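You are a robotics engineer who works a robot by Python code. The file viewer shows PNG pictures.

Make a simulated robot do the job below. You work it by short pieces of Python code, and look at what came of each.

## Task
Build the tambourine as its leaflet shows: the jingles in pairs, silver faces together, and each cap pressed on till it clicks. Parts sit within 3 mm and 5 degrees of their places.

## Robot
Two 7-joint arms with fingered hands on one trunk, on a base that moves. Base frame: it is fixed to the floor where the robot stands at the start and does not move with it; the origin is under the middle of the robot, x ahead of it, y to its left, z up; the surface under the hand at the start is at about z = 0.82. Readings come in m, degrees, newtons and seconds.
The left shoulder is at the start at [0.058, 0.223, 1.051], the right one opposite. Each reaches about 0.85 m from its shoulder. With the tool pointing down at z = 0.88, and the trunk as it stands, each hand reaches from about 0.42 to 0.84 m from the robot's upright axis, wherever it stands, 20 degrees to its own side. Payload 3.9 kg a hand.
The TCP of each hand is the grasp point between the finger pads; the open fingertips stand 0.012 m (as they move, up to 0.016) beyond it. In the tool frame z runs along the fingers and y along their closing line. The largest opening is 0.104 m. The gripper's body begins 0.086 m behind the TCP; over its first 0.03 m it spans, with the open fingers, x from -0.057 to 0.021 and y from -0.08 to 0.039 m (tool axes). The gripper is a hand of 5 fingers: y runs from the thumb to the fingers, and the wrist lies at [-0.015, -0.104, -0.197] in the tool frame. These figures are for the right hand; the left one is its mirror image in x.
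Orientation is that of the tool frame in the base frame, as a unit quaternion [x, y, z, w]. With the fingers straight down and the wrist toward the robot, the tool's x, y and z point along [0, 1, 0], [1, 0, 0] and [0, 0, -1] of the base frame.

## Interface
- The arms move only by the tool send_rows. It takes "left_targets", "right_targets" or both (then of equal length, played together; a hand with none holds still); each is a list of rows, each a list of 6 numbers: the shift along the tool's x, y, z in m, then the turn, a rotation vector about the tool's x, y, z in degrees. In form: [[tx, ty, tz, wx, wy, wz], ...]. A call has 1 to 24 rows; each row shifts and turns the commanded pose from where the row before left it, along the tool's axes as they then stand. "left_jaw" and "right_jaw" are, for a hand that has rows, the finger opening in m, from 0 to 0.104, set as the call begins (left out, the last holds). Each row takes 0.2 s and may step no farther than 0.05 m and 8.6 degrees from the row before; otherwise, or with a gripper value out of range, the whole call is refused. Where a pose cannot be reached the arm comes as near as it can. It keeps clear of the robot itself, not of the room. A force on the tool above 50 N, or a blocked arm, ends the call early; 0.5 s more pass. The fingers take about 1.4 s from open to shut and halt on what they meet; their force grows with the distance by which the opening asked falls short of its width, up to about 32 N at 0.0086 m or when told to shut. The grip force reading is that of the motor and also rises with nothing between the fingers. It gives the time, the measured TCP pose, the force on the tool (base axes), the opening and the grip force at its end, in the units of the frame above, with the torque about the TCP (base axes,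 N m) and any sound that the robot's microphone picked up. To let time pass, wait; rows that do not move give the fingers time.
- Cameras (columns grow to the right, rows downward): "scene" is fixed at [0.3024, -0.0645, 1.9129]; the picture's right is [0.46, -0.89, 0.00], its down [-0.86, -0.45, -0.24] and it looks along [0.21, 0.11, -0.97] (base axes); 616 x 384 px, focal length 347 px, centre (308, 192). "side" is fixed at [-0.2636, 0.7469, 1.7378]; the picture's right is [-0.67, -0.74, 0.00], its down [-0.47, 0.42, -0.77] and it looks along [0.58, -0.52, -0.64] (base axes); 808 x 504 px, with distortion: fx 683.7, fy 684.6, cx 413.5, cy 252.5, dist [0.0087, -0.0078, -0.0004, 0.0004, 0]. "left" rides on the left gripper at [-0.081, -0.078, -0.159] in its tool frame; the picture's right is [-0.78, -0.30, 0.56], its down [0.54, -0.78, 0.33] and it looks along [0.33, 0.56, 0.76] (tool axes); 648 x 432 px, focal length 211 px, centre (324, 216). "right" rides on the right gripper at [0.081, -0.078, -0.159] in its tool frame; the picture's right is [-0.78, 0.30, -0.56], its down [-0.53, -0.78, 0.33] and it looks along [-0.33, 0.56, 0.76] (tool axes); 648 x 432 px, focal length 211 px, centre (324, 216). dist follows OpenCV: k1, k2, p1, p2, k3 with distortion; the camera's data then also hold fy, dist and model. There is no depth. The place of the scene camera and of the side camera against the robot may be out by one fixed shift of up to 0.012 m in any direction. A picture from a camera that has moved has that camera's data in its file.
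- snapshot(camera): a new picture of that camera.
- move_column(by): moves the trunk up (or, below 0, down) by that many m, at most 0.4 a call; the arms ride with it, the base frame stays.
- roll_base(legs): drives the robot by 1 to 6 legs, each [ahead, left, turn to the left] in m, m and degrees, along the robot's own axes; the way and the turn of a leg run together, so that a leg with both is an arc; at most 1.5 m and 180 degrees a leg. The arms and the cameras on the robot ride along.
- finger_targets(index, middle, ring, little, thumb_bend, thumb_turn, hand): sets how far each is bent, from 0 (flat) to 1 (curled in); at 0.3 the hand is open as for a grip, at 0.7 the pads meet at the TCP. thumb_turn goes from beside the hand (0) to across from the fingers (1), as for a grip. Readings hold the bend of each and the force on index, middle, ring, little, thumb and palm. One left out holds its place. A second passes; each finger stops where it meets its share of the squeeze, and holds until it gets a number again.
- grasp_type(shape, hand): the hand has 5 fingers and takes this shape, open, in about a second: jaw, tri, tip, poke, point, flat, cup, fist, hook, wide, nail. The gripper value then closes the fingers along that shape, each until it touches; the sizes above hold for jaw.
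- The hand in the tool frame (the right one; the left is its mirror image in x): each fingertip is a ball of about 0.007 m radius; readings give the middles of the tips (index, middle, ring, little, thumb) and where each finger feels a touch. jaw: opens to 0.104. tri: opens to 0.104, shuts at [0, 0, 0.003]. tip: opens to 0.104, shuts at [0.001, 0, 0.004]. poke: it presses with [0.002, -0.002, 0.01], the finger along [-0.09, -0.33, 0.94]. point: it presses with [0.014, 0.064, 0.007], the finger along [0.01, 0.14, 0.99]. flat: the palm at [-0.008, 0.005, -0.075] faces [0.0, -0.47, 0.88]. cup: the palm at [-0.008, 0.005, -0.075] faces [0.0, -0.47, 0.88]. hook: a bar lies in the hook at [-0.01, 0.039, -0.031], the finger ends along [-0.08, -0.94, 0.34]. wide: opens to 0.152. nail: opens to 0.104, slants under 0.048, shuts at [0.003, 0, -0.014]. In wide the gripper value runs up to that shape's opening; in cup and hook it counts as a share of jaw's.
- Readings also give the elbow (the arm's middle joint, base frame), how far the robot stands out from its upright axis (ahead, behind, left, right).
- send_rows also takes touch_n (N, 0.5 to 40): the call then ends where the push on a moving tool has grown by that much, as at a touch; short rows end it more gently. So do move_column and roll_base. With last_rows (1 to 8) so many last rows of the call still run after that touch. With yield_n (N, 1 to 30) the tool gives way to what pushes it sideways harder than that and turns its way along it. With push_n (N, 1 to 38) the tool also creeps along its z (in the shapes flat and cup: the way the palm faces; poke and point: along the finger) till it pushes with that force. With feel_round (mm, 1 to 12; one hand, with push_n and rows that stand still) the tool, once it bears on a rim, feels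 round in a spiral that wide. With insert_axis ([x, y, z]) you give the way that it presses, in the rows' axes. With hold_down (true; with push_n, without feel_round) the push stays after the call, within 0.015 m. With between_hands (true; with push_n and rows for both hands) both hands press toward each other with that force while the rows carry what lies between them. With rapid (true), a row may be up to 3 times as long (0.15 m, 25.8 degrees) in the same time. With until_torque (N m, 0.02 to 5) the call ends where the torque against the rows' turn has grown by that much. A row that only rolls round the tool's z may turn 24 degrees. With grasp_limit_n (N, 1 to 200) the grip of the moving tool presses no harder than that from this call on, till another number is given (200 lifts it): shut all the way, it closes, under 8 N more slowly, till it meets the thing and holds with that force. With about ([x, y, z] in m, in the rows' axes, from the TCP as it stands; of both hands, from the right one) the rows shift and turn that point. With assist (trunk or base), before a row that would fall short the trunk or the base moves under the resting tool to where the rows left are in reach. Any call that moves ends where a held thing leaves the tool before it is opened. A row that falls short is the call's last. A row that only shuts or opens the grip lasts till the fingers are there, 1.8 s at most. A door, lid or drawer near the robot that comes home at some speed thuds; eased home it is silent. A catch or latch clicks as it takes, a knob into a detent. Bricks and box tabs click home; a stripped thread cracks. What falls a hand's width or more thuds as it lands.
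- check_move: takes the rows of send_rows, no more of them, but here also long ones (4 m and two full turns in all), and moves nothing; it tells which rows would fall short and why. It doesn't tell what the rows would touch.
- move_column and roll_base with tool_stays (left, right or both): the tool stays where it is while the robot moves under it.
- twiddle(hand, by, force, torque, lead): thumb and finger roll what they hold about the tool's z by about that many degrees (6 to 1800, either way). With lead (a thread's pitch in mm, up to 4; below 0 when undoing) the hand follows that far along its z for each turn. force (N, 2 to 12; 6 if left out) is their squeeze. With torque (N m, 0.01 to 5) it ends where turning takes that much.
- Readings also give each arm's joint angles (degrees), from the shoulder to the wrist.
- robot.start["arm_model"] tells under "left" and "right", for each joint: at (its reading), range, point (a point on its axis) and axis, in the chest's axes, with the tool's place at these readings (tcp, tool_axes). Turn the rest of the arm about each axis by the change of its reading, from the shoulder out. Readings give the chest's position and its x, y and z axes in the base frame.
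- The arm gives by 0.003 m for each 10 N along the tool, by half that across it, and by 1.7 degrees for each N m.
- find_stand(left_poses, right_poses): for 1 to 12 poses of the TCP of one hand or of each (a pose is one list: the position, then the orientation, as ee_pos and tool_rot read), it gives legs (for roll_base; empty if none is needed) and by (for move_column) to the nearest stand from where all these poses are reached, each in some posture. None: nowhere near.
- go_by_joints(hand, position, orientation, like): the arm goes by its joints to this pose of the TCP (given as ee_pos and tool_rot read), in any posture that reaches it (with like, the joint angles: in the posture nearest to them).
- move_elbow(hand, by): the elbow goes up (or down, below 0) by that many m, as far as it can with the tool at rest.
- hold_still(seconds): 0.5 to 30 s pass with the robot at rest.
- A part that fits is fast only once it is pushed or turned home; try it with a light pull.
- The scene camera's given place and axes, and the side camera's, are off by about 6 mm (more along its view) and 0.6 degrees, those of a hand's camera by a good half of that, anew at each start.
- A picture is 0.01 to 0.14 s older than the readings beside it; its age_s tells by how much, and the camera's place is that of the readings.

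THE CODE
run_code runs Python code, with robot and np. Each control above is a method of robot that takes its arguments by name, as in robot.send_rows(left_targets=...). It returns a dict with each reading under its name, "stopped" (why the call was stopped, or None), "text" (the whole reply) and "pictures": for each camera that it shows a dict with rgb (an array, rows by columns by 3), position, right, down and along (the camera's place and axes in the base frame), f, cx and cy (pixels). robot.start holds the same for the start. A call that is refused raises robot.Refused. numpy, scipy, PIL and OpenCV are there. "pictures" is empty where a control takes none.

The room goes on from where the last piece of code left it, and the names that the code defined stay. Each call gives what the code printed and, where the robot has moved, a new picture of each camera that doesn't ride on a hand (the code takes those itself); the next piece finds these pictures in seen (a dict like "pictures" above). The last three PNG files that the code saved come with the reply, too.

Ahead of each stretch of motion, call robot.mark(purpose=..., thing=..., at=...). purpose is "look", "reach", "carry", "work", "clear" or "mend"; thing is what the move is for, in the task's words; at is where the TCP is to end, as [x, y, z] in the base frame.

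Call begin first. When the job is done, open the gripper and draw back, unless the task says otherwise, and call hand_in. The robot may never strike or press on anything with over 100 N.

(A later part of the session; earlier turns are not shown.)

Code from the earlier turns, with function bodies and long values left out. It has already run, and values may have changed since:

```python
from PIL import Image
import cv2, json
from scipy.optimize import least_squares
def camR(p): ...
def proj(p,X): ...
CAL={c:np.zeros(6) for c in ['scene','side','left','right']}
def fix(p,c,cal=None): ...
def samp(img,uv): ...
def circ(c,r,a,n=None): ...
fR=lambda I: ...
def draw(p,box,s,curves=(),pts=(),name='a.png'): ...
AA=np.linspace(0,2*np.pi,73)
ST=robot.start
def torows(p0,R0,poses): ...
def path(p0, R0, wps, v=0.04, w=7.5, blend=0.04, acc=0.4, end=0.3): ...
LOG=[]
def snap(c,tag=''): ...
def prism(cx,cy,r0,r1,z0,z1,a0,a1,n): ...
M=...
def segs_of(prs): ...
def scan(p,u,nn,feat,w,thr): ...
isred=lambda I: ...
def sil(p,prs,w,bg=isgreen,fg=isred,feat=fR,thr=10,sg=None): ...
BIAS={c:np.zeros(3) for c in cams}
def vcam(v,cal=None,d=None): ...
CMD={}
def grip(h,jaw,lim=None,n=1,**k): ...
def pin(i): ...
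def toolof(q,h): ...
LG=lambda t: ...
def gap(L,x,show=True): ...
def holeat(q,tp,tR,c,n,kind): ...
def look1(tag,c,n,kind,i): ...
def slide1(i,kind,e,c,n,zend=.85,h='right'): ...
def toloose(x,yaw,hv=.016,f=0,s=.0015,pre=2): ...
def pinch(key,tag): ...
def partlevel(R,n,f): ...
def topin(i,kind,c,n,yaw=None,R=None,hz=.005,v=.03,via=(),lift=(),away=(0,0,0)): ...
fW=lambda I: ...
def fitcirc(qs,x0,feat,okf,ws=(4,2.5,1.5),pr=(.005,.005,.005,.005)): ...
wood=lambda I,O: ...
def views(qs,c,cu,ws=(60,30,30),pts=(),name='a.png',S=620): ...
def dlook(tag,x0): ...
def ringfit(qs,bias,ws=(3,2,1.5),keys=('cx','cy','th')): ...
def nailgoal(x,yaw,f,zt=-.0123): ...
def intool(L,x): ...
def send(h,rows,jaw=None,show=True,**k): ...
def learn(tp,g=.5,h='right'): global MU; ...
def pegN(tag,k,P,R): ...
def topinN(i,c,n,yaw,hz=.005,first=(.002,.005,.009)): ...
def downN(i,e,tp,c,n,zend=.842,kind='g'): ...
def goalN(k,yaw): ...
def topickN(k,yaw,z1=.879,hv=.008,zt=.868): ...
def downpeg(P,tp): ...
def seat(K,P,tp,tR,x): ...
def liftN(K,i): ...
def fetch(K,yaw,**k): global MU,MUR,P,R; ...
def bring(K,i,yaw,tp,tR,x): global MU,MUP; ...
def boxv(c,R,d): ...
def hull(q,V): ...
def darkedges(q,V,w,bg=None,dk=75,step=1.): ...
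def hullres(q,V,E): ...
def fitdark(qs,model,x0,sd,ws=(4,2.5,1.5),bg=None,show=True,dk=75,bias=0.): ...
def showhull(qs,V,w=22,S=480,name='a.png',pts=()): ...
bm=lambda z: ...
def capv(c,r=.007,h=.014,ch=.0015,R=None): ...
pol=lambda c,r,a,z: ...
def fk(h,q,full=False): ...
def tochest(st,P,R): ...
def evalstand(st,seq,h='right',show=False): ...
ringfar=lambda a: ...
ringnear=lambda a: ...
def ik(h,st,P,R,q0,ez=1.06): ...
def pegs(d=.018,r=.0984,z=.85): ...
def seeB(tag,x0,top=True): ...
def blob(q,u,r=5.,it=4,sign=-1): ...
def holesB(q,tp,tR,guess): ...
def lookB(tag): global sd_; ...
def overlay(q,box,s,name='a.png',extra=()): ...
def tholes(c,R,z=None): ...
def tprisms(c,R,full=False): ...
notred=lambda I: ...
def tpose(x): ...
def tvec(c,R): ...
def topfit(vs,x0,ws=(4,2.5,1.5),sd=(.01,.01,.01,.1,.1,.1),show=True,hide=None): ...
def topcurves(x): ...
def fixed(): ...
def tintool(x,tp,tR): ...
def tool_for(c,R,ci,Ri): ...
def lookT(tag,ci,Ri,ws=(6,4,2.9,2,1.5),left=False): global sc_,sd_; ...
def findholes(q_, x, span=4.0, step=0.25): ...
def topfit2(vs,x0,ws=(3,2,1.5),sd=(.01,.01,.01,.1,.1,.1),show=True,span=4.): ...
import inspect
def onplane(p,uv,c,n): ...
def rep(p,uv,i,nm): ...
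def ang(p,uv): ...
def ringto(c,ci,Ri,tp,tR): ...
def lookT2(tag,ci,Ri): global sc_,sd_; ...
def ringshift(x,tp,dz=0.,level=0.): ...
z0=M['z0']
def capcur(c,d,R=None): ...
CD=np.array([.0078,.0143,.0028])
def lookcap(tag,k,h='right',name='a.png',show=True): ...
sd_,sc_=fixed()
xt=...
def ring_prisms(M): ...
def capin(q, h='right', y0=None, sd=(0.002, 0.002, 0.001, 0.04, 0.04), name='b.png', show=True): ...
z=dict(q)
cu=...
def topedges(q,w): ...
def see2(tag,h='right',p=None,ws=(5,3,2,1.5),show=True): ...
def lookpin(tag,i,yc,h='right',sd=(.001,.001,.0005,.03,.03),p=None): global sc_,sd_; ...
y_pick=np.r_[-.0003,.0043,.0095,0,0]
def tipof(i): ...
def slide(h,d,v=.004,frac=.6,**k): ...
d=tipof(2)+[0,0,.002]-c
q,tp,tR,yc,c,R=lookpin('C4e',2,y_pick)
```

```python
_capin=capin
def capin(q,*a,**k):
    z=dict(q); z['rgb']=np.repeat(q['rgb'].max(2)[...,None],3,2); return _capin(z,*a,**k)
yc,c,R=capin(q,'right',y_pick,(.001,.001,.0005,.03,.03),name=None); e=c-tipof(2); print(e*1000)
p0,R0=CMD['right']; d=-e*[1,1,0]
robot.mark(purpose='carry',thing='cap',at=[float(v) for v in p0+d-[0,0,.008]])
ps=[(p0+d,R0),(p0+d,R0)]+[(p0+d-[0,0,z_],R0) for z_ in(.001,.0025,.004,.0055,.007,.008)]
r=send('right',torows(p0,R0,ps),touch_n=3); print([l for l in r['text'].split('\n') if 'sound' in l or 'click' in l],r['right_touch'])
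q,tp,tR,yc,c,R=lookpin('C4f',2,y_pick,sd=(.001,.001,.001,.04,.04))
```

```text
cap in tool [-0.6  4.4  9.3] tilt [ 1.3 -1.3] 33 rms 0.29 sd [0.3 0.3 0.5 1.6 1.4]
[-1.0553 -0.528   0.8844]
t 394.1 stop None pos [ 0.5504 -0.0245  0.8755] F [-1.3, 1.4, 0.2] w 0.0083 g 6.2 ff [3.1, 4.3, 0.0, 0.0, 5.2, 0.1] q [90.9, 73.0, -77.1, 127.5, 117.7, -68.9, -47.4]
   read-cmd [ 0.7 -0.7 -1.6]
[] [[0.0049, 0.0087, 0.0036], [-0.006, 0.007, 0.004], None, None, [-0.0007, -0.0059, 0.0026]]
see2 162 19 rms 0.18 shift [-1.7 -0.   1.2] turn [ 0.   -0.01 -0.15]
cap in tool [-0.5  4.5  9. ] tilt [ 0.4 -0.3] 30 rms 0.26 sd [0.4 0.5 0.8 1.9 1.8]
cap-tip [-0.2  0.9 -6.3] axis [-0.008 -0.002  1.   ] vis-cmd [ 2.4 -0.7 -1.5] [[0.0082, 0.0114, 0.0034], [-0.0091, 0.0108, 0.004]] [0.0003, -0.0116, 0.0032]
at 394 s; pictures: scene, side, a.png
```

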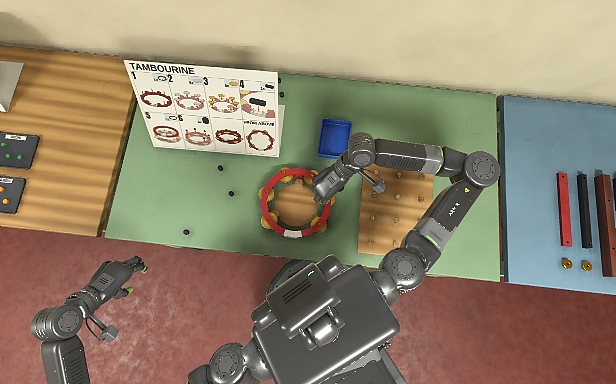

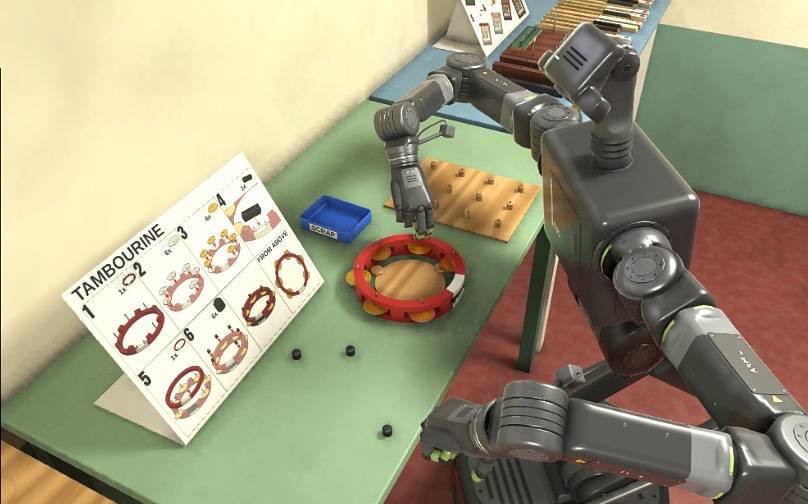

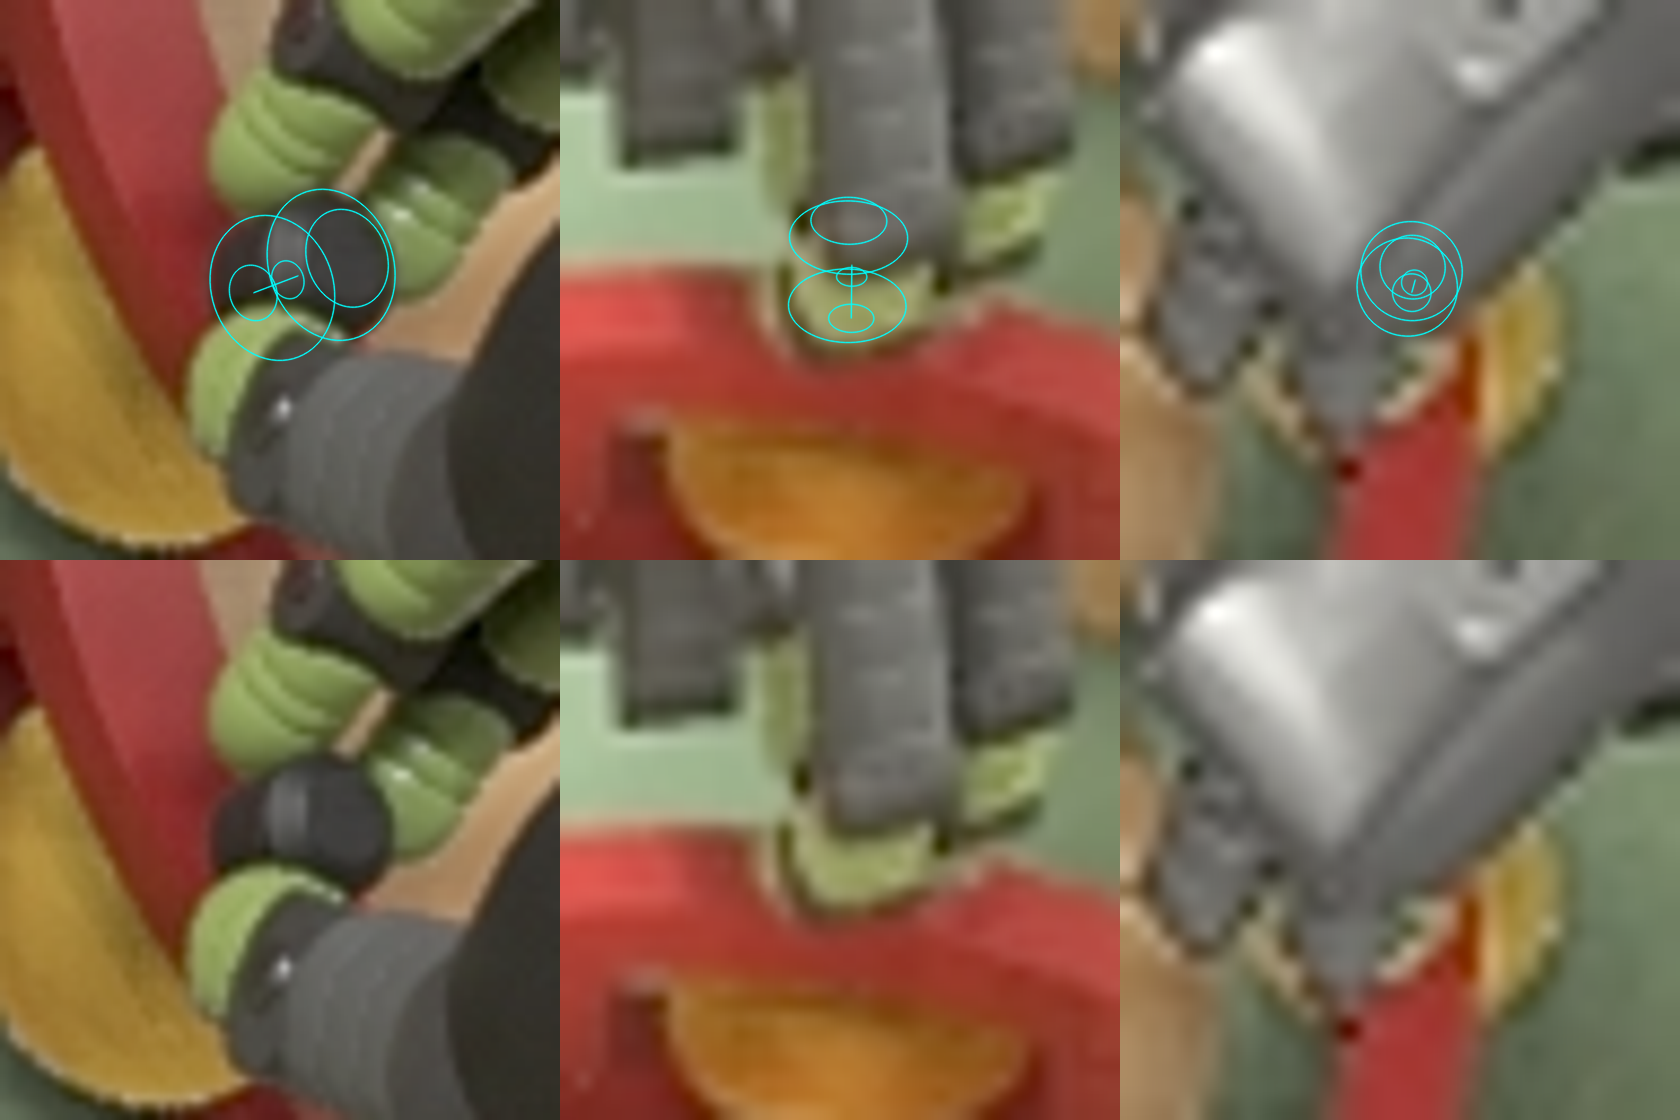

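```python
p0,R0=CMD['right']; robot.mark(purpose='work',thing='cap',at=[float(v) for v in p0-[0,0,.003]])
ps=[(p0+[0,-.0004,-z_],R0) for z_ in np.arange(.001,.0091,.001)]
r=send('right',torows(p0,R0,ps),touch_n=12,grasp_limit_n=12); print([l for l in r['text'].split('\n') if not l.startswith('left') and not l.startswith('chest')]); print([k for k in r if not k.startswith('left') and not k.startswith('right')])
q,tp,tR,yc,c,R=lookpin('C4g',2,y_pick,sd=(.001,.001,.002,.03,.03))
```

```text
t 396.7 stop stopped in row 9 (right hand): the force on the tool changed by as much as was asked; the commanded pose now lies on the row's line, as far along as the tool got pos [ 0.5495 -0.0246  0.8715] F [-1.0, -0.8, 2.2] w 0.0082 g 12.4 ff [5.9, 6.7, 0.0, 0.0, 10.7, 0.0] q [90.1, 73.0, -77.1, 127.4, 117.2, -68.3, -47.9]
   read-cmd [0. 0. 0.]
['clock: 396.7', 'right_ee_pos: [0.5495, -0.0246, 0.8715]', 'right_tool_rot: [-0.538, 0.843, 0.003, -0.001]', 'right_ft_force: [-1.0, -0.8, 2.2]', 'right_ft_torque: [0.02, 0.04, -0.01]', 'right_gripper_width: 0.0082', 'right_grasp_force: 12.4', 'right_shape: tri', 'right_bend: [0.68, 0.68, 1.0, 1.0, 0.67, 1.0]', 'right_finger forces: [5.9, 6.7, 0.0, 0.0, 10.7, 0.0]', 'right_fingertips: [[0.0088, 0.0098, 0.0042], [-0.0106, 0.0099, 0.004], [-0.0255, -0.0041, -0.0665], [-0.037, -0.0049, -0.0703], [0.0001, -0.0107, 0.0025]]', 'right_touch: [[0.0054, 0.0066, 0.0031], [-0.0073, 0.0058, 0.0024], -, -, [-0.0004, -0.0044, 0.0017]]', 'right_joint angles: [90.1, 73.0, -77.1, 127.4, 117.2, -68.3, -47.9]', 'right_elbow: [0.743, -0.3466, 1.0406]', "right joints allow a turn about the tool's z of: [40.0, -170.0]", 'trunk travel left (down, up): [-0.18, 0.211]', 'robot x, y, heading: [0.2059, -0.199, 57.2]', 'stands out: [0.444, 0.423, 0.614, 0.599]', "stopped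 in row 9 (right hand): the force on the tool changed by as much as was asked; the commanded pose now lies on the row's line, as far along as the tool got"]
['stopped', 'text', 'clock', 'trunk travel left (down, up)', 'robot x, y, heading', 'stands out', 'chest position', 'chest axes', 'stopped in row 9 (right hand)', 'pictures']
see2 158 16 rms 0.17 shift [-1.4  0.3  0.5] turn [-0.04 -0.01 -0.15]
cap in tool [-0.3  4.6  7.6] tilt [-0.6  1.1] 29 rms 0.32 sd [0.5 0.6 1.  1.5 1.5]
cap-tip [-0.4  1.6 -8.7] axis [0.019 0.007 1.   ] vis-cmd [2.3 0.5 0.4] [[0.0088, 0.0098, 0.0042], [-0.0106, 0.0099, 0.004]] [0.0001, -0.0107, 0.0025]
at 397 s; pictures: scene, side, a.png
```

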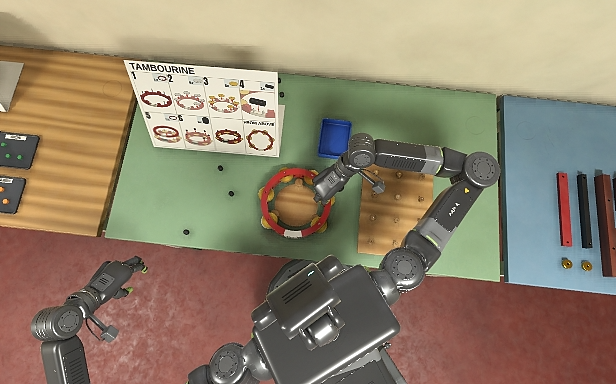

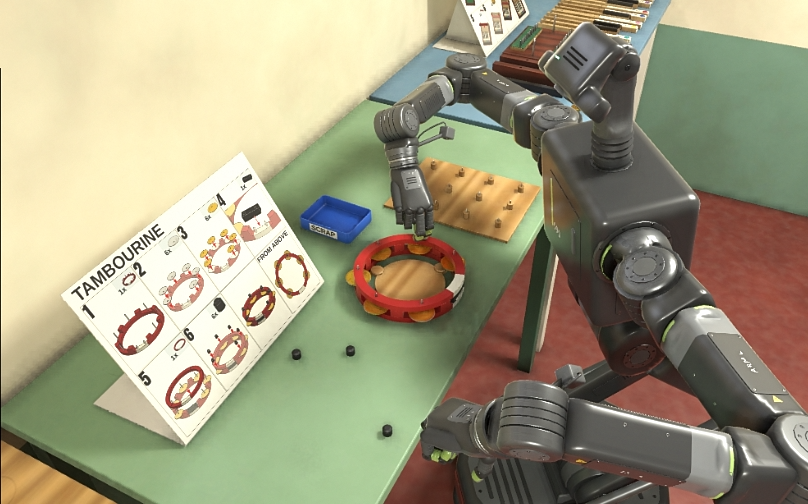

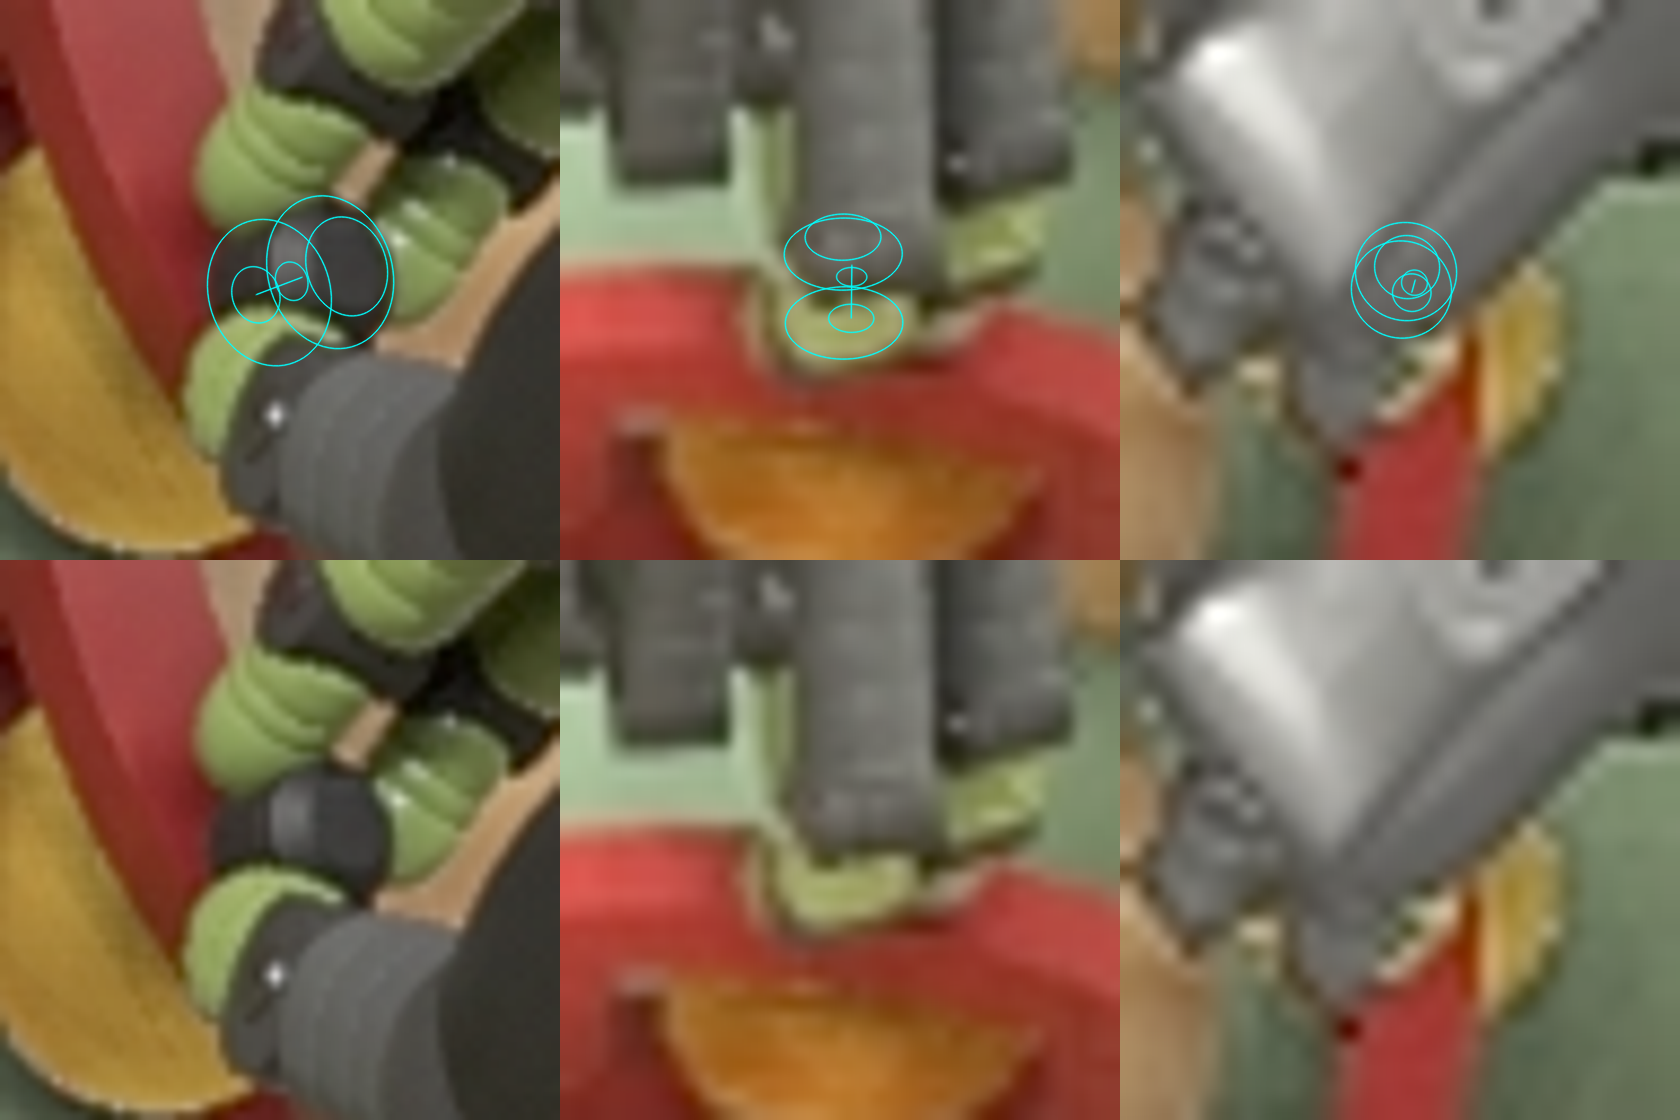

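```python
p0,R0=CMD['right']; P=p0+[.0003,-.0012,.015]; robot.mark(purpose='reach',thing='cap',at=[float(v) for v in P])
r=grip('right',.02)
r=send('right',torows(p0,R0,path(p0,R0,[(P,R0)],v=.006,acc=.6,end=.5)))
def looktop(tag,i,h='right',zs=-.007):
    global sd_,sc_
    q,tp,tR=see2(tag,h); sd_,sc_=fixed(); z=dict(q); z['rgb']=np.repeat(q['rgb'].max(2)[...,None],3,2); X=tipof(i)
    y=fitdark([z],lambda y:capv(X+y,*CD),[0,0,zs],[.0003,.0003,.005],ws=(4,2.5,1.5),dk=70); c=X+y
    print('cap-tip',np.round(y*1000,1),'gap',round((c[2]-M['uz']-.0113)*1000,1),'cap in tool',np.round(tR.inv().apply(c-tp)*1000,1),ST[h+'_fingertips'][:2],ST[h+'_fingertips'][4])
    cu=capcur(c,CD); ims=[]
    for z,w in((q,32),(sd_,18),(sc_,14)):
        u=proj(z,c+[0,0,.007])[0].astype(int); z=dict(z); z['rgb']=(255*(z['rgb']/255.)**.75).astype(np.uint8); bx=(u[0]-w,u[1]-w,u[0]+w,u[1]+w)
        ims.append(np.vstack([cv2.resize(draw(z,bx,560/2/w,k_,name=None),(560,560)) for k_ in(cu,[])]))
    Image.fromarray(np.hstack(ims)).save('a.png'); return q,tp,tR,c
q,tp,tR,c=looktop('C4h',2)
```

```text
t 398.2 stop None pos [ 0.5497 -0.0249  0.8714] F [1.6, -0.8, 2.7] w 0.0217 g 0.1 ff [2.2, 0.0, 0.0, 0.0, 0.0, 0.0] q [90.2, 72.7, -77.1, 127.3, 117.1, -68.7, -47.3]
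   read-cmd [ 0.  -0.7 -0.1]
   tips [0.0077, 0.0187, 0.0042] [-0.0089, 0.0176, 0.0037] [0.0002, -0.0172, 0.004] [('right_touch', [[0.0113, 0.019, 0.0122], None, None, None, None])]
t 399.6 stop None pos [ 0.5509 -0.0259  0.8854] F [0.4, 0.5, 0.8] w 0.021 g 0.2 ff [0.0, 0.0, 0.0, 0.0, 0.0, 0.0] q [91.6, 72.8, -75.7, 127.4, 118.6, -70.4, -46.2]
   read-cmd [ 0.9 -0.5 -1.1]
see2 172 19 rms 0.2 shift [-1.9 -0.5  0.3] turn [ 0.05 -0.06 -0.14]
fit [ 0.0006  0.0004 -0.0067] [50] rms 0.33 sd [0.1 0.3 0.5]
cap-tip [ 0.6  0.4 -6.7] gap 2.3 cap in tool [-1.   4.1 19.7] [[0.0092, 0.0168, 0.004], [-0.0089, 0.0176, 0.0037]] [0.0002, -0.0172, 0.004]
at 400 s; pictures: scene, side, a.png
```

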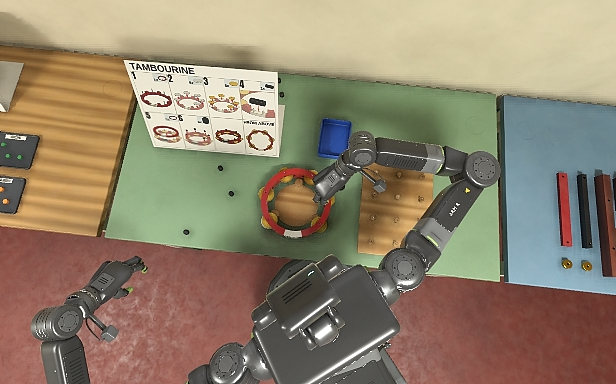

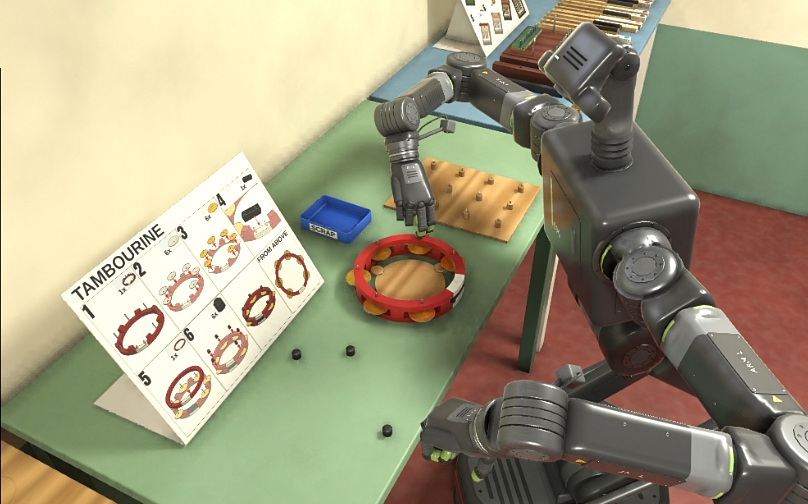

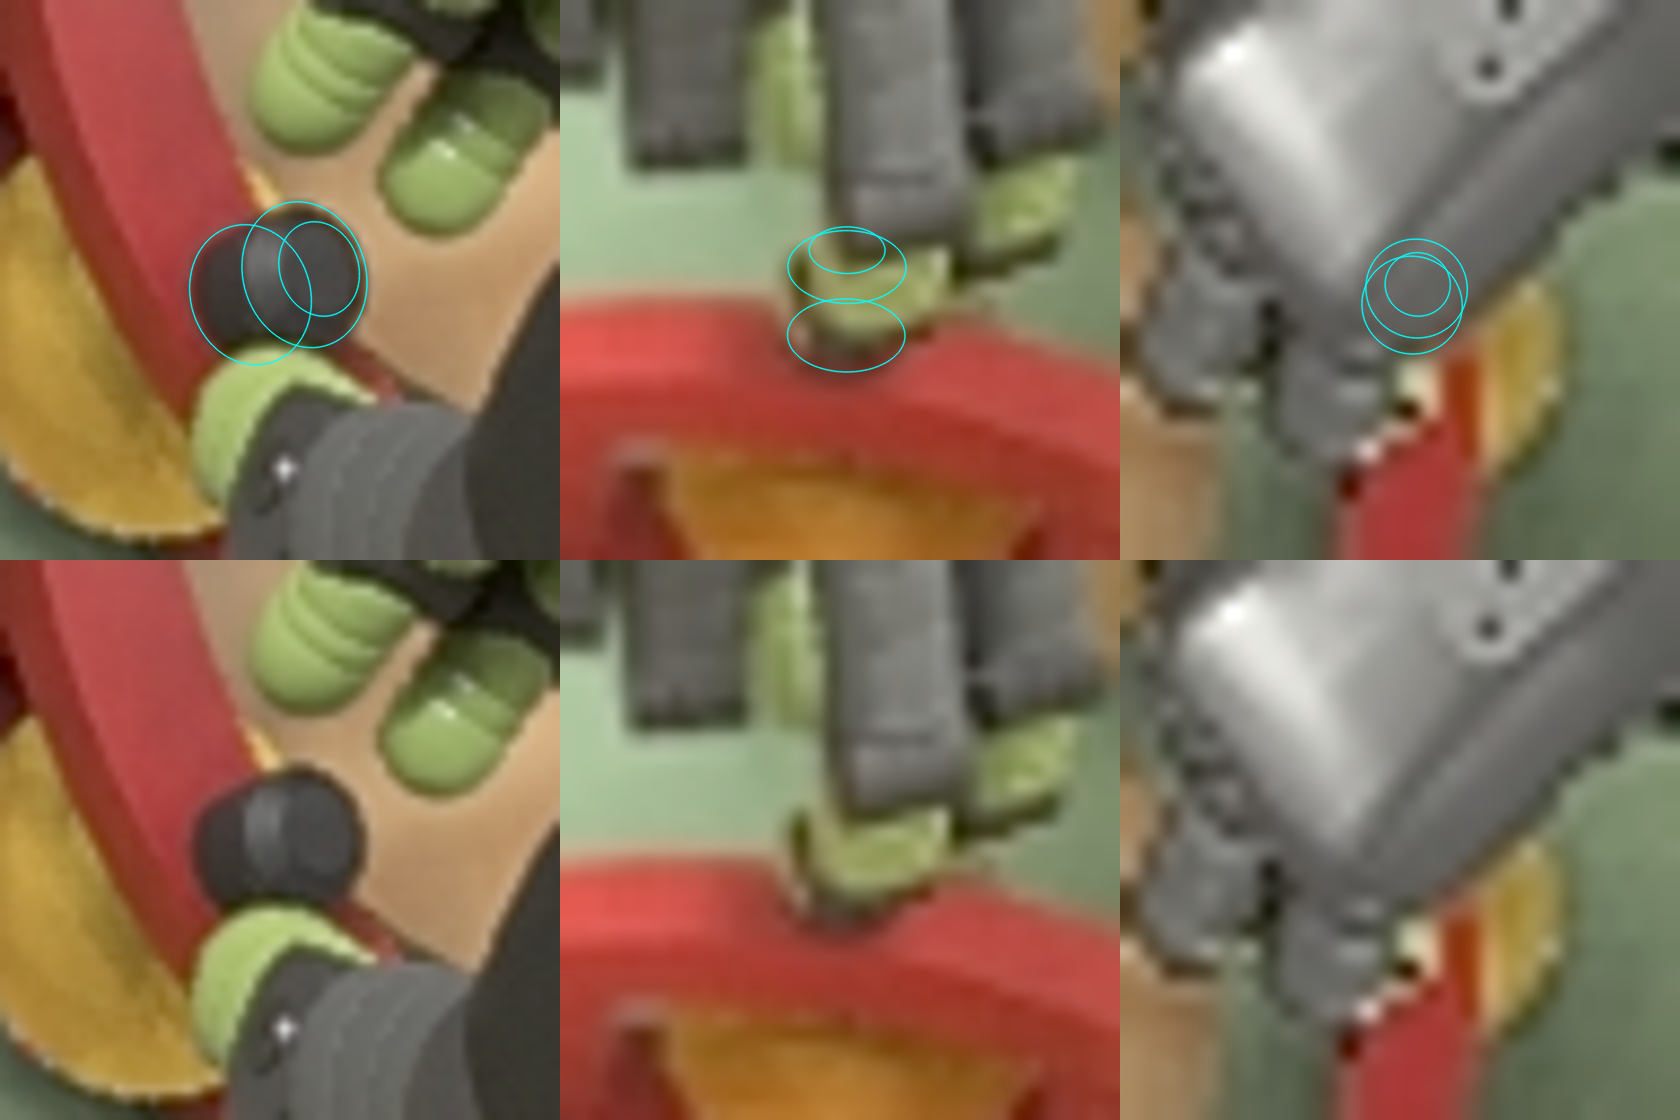

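```python
def snd(r): print('   SOUND:',[l for l in r['text'].split('\n') if 'sound' in l.lower() or 'click' in l.lower() or 'heard' in l.lower()])
p0,R0=CMD['right']; robot.mark(purpose='work',thing='cap',at=[float(v) for v in p0-[0,0,.003]])
r=grip('right',0.,12); snd(r)
ps=[(p0+[0,0,-z_],R0) for z_ in np.arange(.0015,.0136,.0015)]
r=send('right',torows(p0,R0,ps),touch_n=20); snd(r); print(r['right_fingertips'],r.get('right_touch'))
q,tp,tR,c=looktop('C4i',2)
```

```text
t 401.1 stop None pos [ 0.5494 -0.0259  0.8873] F [-0.4, 0.7, 0.9] w 0.0 g 5.0 ff [0.0, 1.4, 0.0, 0.0, 0.1, 0.1] q [91.7, 72.6, -75.6, 127.4, 118.7, -70.4, -46.1]
   read-cmd [-0.6 -0.5  0.8]
   tips [0.0083, 0.0035, 0.0042] [-0.0087, 0.0097, 0.0035] [-0.0009, -0.0054, 0.0012] [('right_touch', [None, [-0.005, 0.0062, 0.0111], None, None, None])]
   SOUND: []
t 403.5 stop stopped in row 9 (right hand): the force on the tool changed by as much as was asked; the commanded pose now lies on the row's line, as far along as the tool got pos [ 0.5495 -0.0242  0.8843] F [-1.4, 2.4, 2.9] w 0.0007 g 5.0 ff [0.0, 2.9, 0.0, 0.0, 0.1, 0.1] q [91.0, 73.0, -75.3, 127.7, 118.3, -69.6, -46.5]
   read-cmd [0. 0. 0.]
   SOUND: ['heard: snap']
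[[0.0082, 0.0054, 0.0042], [-0.0087, 0.0097, 0.0035], [-0.0251, -0.0062, -0.0607], [-0.0354, -0.0072, -0.0659], [-0.0004, -0.0038, 0.0024]] [None, [-0.0049, 0.0057, 0.0113], None, None, None]
see2 190 16 rms 0.2 shift [-0.3 -0.3  0.3] turn [-0.07 -0.01 -0.09]
fit [ 0.0002  0.     -0.0074] [28] rms 0.56 sd [0.2 0.3 0.6]
cap-tip [ 0.2  0.  -7.4] gap 1.7 cap in tool [ 0.5  2.5 19.2] [[0.0082, 0.0054, 0.0042], [-0.0087, 0.0097, 0.0035]] [-0.0004, -0.0038, 0.0024]
at 403 s; pictures: scene, side, a.png
```

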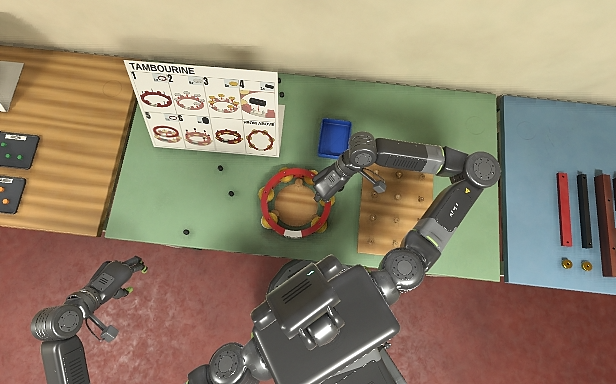

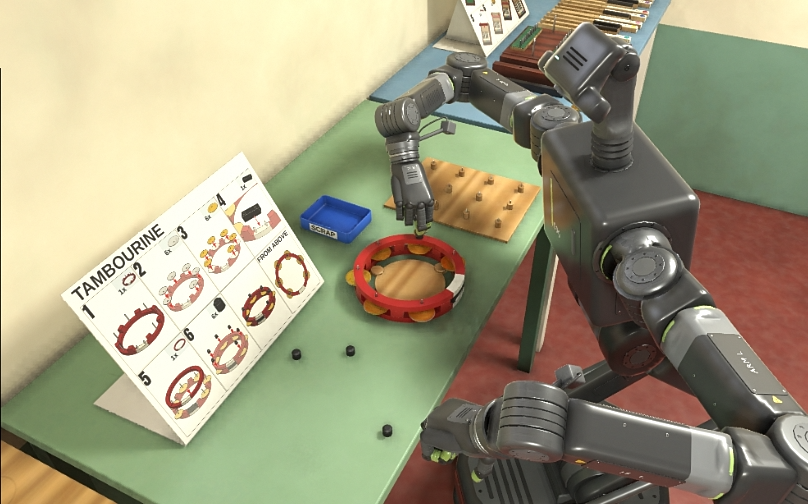

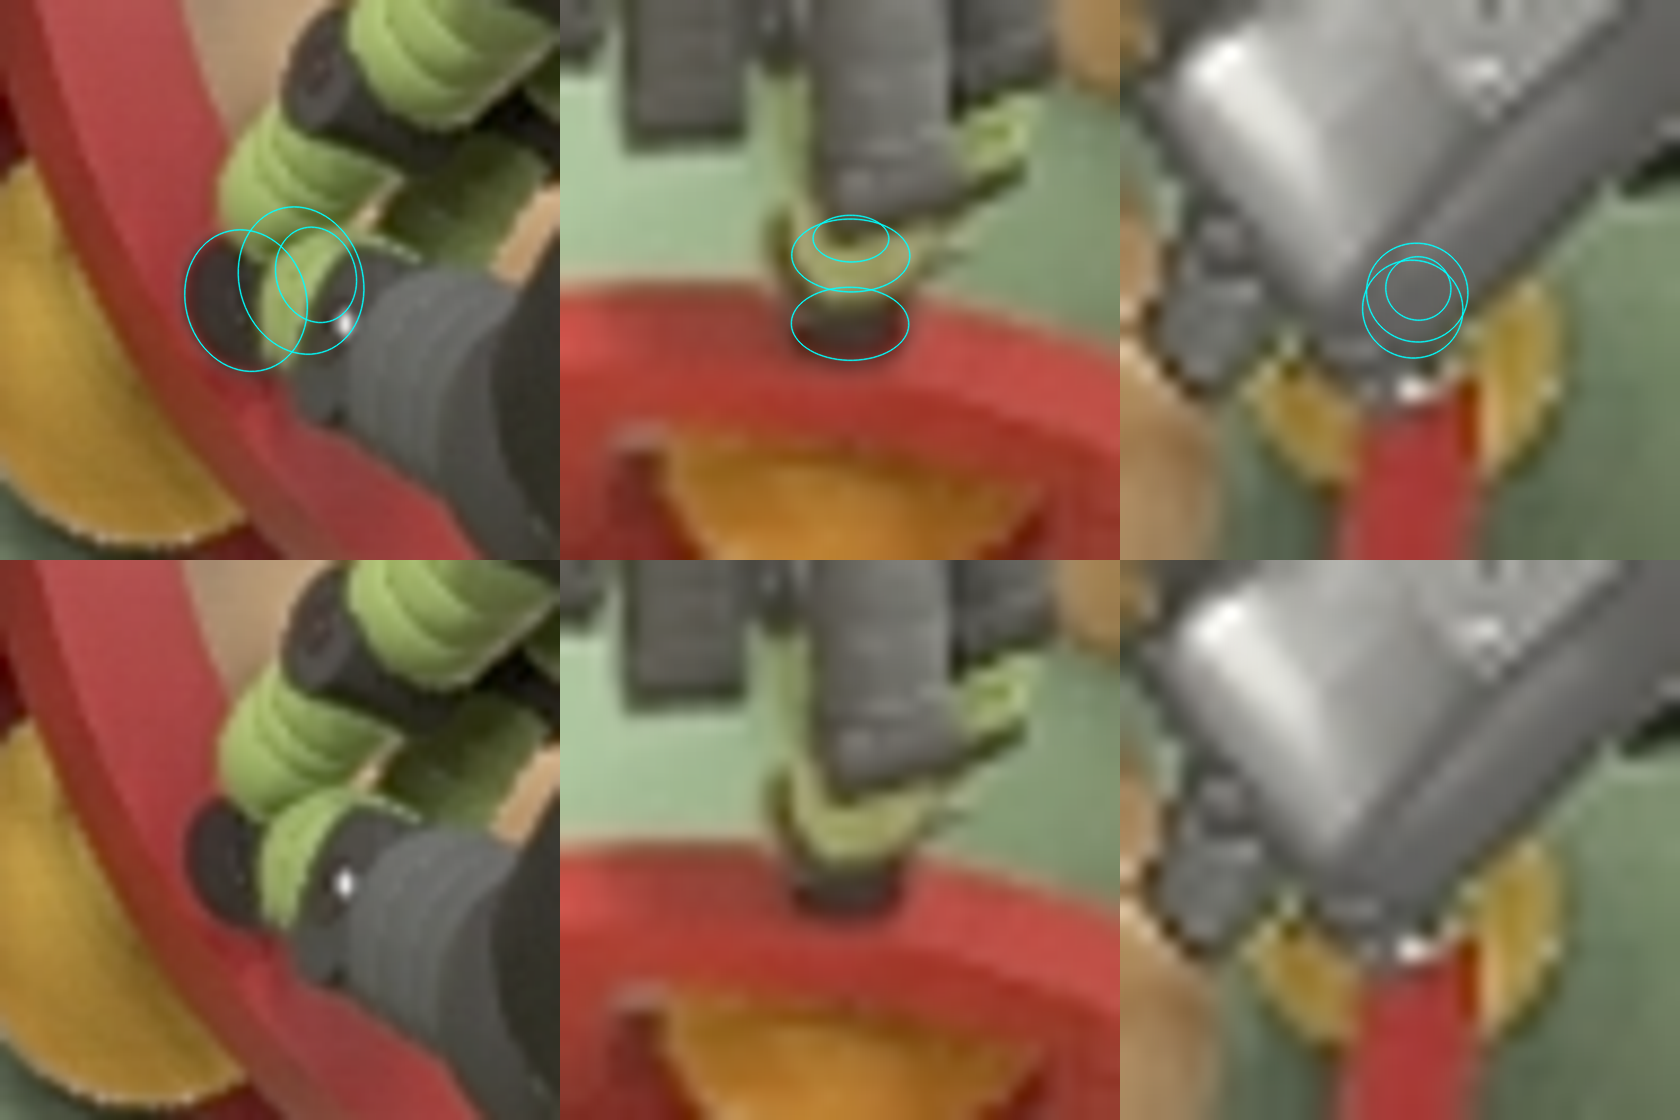

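```python
p0,R0=CMD['right']; P=p0+R0.apply([.0005,-.001,.0085]); robot.mark(purpose='work',thing='cap',at=[float(v) for v in P])
r=grip('right',.018)
r=send('right',torows(p0,R0,path(p0,R0,[(P,R0)],v=.005,acc=.6,end=.5)),touch_n=3)
q,tp,tR,c=looktop('C4j',2,zs=-.008)
```

```text
t 404.5 stop None pos [ 0.5499 -0.0267  0.8825] F [-0.1, 0.8, -0.4] w 0.0181 g 0.1 ff [0.0, 0.1, 0.0, 0.1, 0.0, 0.1] q [90.9, 73.2, -75.4, 127.8, 118.0, -70.0, -46.3]
   read-cmd [-0.1 -1.3 -1.8]
   tips [0.0083, 0.0158, 0.0034] [-0.0085, 0.0171, 0.0038] [-0.0008, -0.0166, 0.0036] []
t 405.7 stop None pos [ 0.5521 -0.0265  0.8745] F [-0.6, 1.3, 1.6] w 0.0187 g 0.0 ff [0.0, 0.8, 0.0, 0.0, 0.1, 0.0] q [89.9, 73.3, -75.8, 127.7, 117.3, -69.3, -47.1]
   read-cmd [ 1.4 -0.2 -1.3]
see2 158 15 rms 0.19 shift [-1.1 -0.1  0.8] turn [ 0.11 -0.   -0.03]
fit [ 0.0002  0.0001 -0.0079] [46] rms 0.32 sd [0.1 0.3 0.5]
cap-tip [ 0.2  0.1 -7.9] gap 1.1 cap in tool [-0.6  5.5 10.8] [[0.0083, 0.0158, 0.0034], [-0.0088, 0.0165, 0.0048]] [-0.0002, -0.017, 0.0036]
at 406 s; pictures: scene, side, a.png
```

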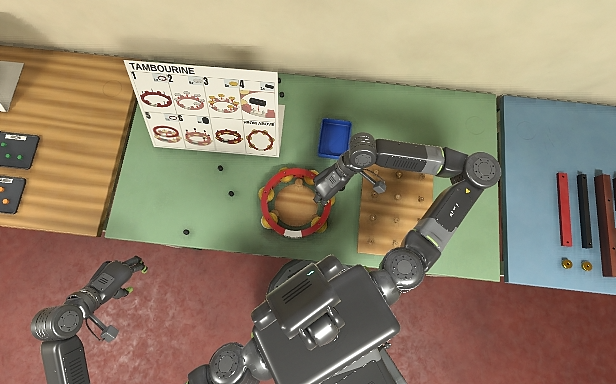

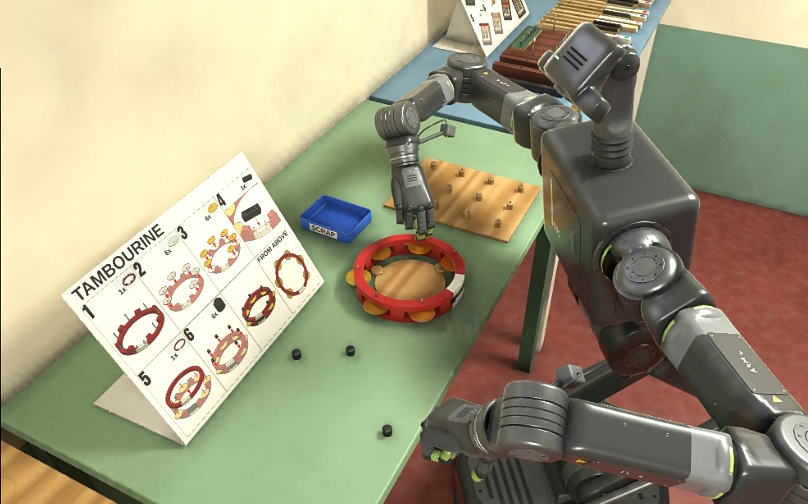

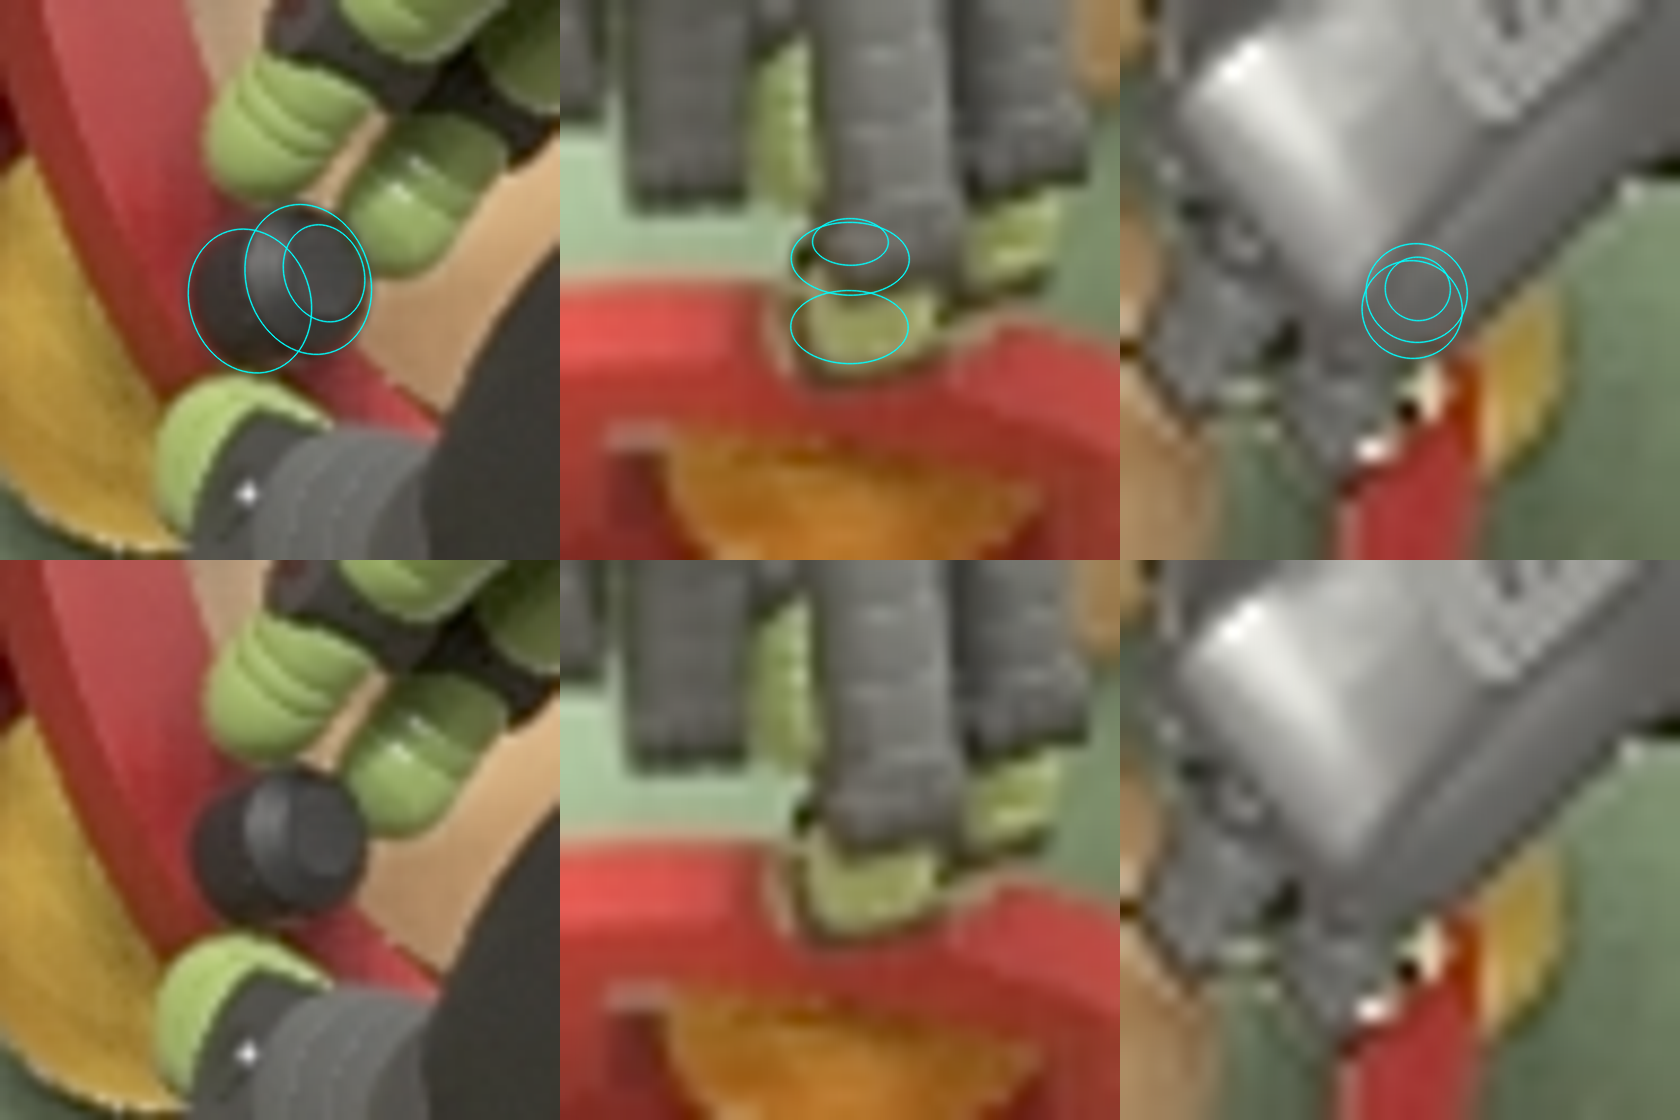

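```python
p0,R0=CMD['right']; robot.mark(purpose='work',thing='cap',at=[float(v) for v in p0+[0,0,.004]])
r=grip('right',0.,4)
r=send('right',[[0,.0005,-.0015,0,0,0],[0,0,-.0015,0,0,0],[0,0,-.001,0,0,0]]+[[0.]*6]*4); snd(r); print(r['right_mean force'])
q,tp,tR,c=looktop('C4k',2,zs=-.008); print(tp)
overlay(sd_,(340,205,480,330),8,'b.png',topcurves(xt));
```

```text
t 407.2 stop None pos [ 0.552  -0.0267  0.874 ] F [-0.8, 0.6, 0.7] w 0.0109 g 2.9 ff [1.5, 2.3, 0.1, 0.0, 2.2, 0.0] q [89.9, 73.4, -75.9, 127.7, 117.3, -69.2, -47.1]
   read-cmd [ 1.3 -0.4 -1.8]
   tips [0.0096, 0.0131, 0.0042] [-0.0088, 0.0165, 0.0048] [-0.0001, -0.0102, 0.0024] [('right_touch', [[0.0047, 0.0093, 0.0034], [-0.0058, 0.0106, 0.0035], None, None, [-0.0014, -0.003, 0.003]])]
t 409.0 stop None pos [ 0.5515 -0.0259  0.8794] F [-0.4, 0.3, 0.6] w 0.0107 g 4.0 ff [0.5, 1.2, 0.1, 0.0, 1.3, 0.1] q [90.3, 73.3, -75.4, 127.7, 117.7, -69.7, -46.7]
   read-cmd [ 1.3  0.2 -0.4]
   SOUND: []
[-0.43, 0.33, 0.53]
see2 170 21 rms 0.2 shift [-0.7  0.   0.6] turn [ 0.01 -0.03 -0.06]
fit [ 0.0006  0.0002 -0.0078] [39] rms 0.45 sd [0.2 0.3 0.5]
cap-tip [ 0.6  0.2 -7.8] gap 1.2 cap in tool [-1.   4.9 14.7] [[0.0091, 0.0125, 0.0036], [-0.0085, 0.014, 0.0042]] [0.0, -0.0086, 0.0014]
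[ 0.5529 -0.0258  0.8799]
at 409 s; pictures: scene, side, a.png, b.png
```

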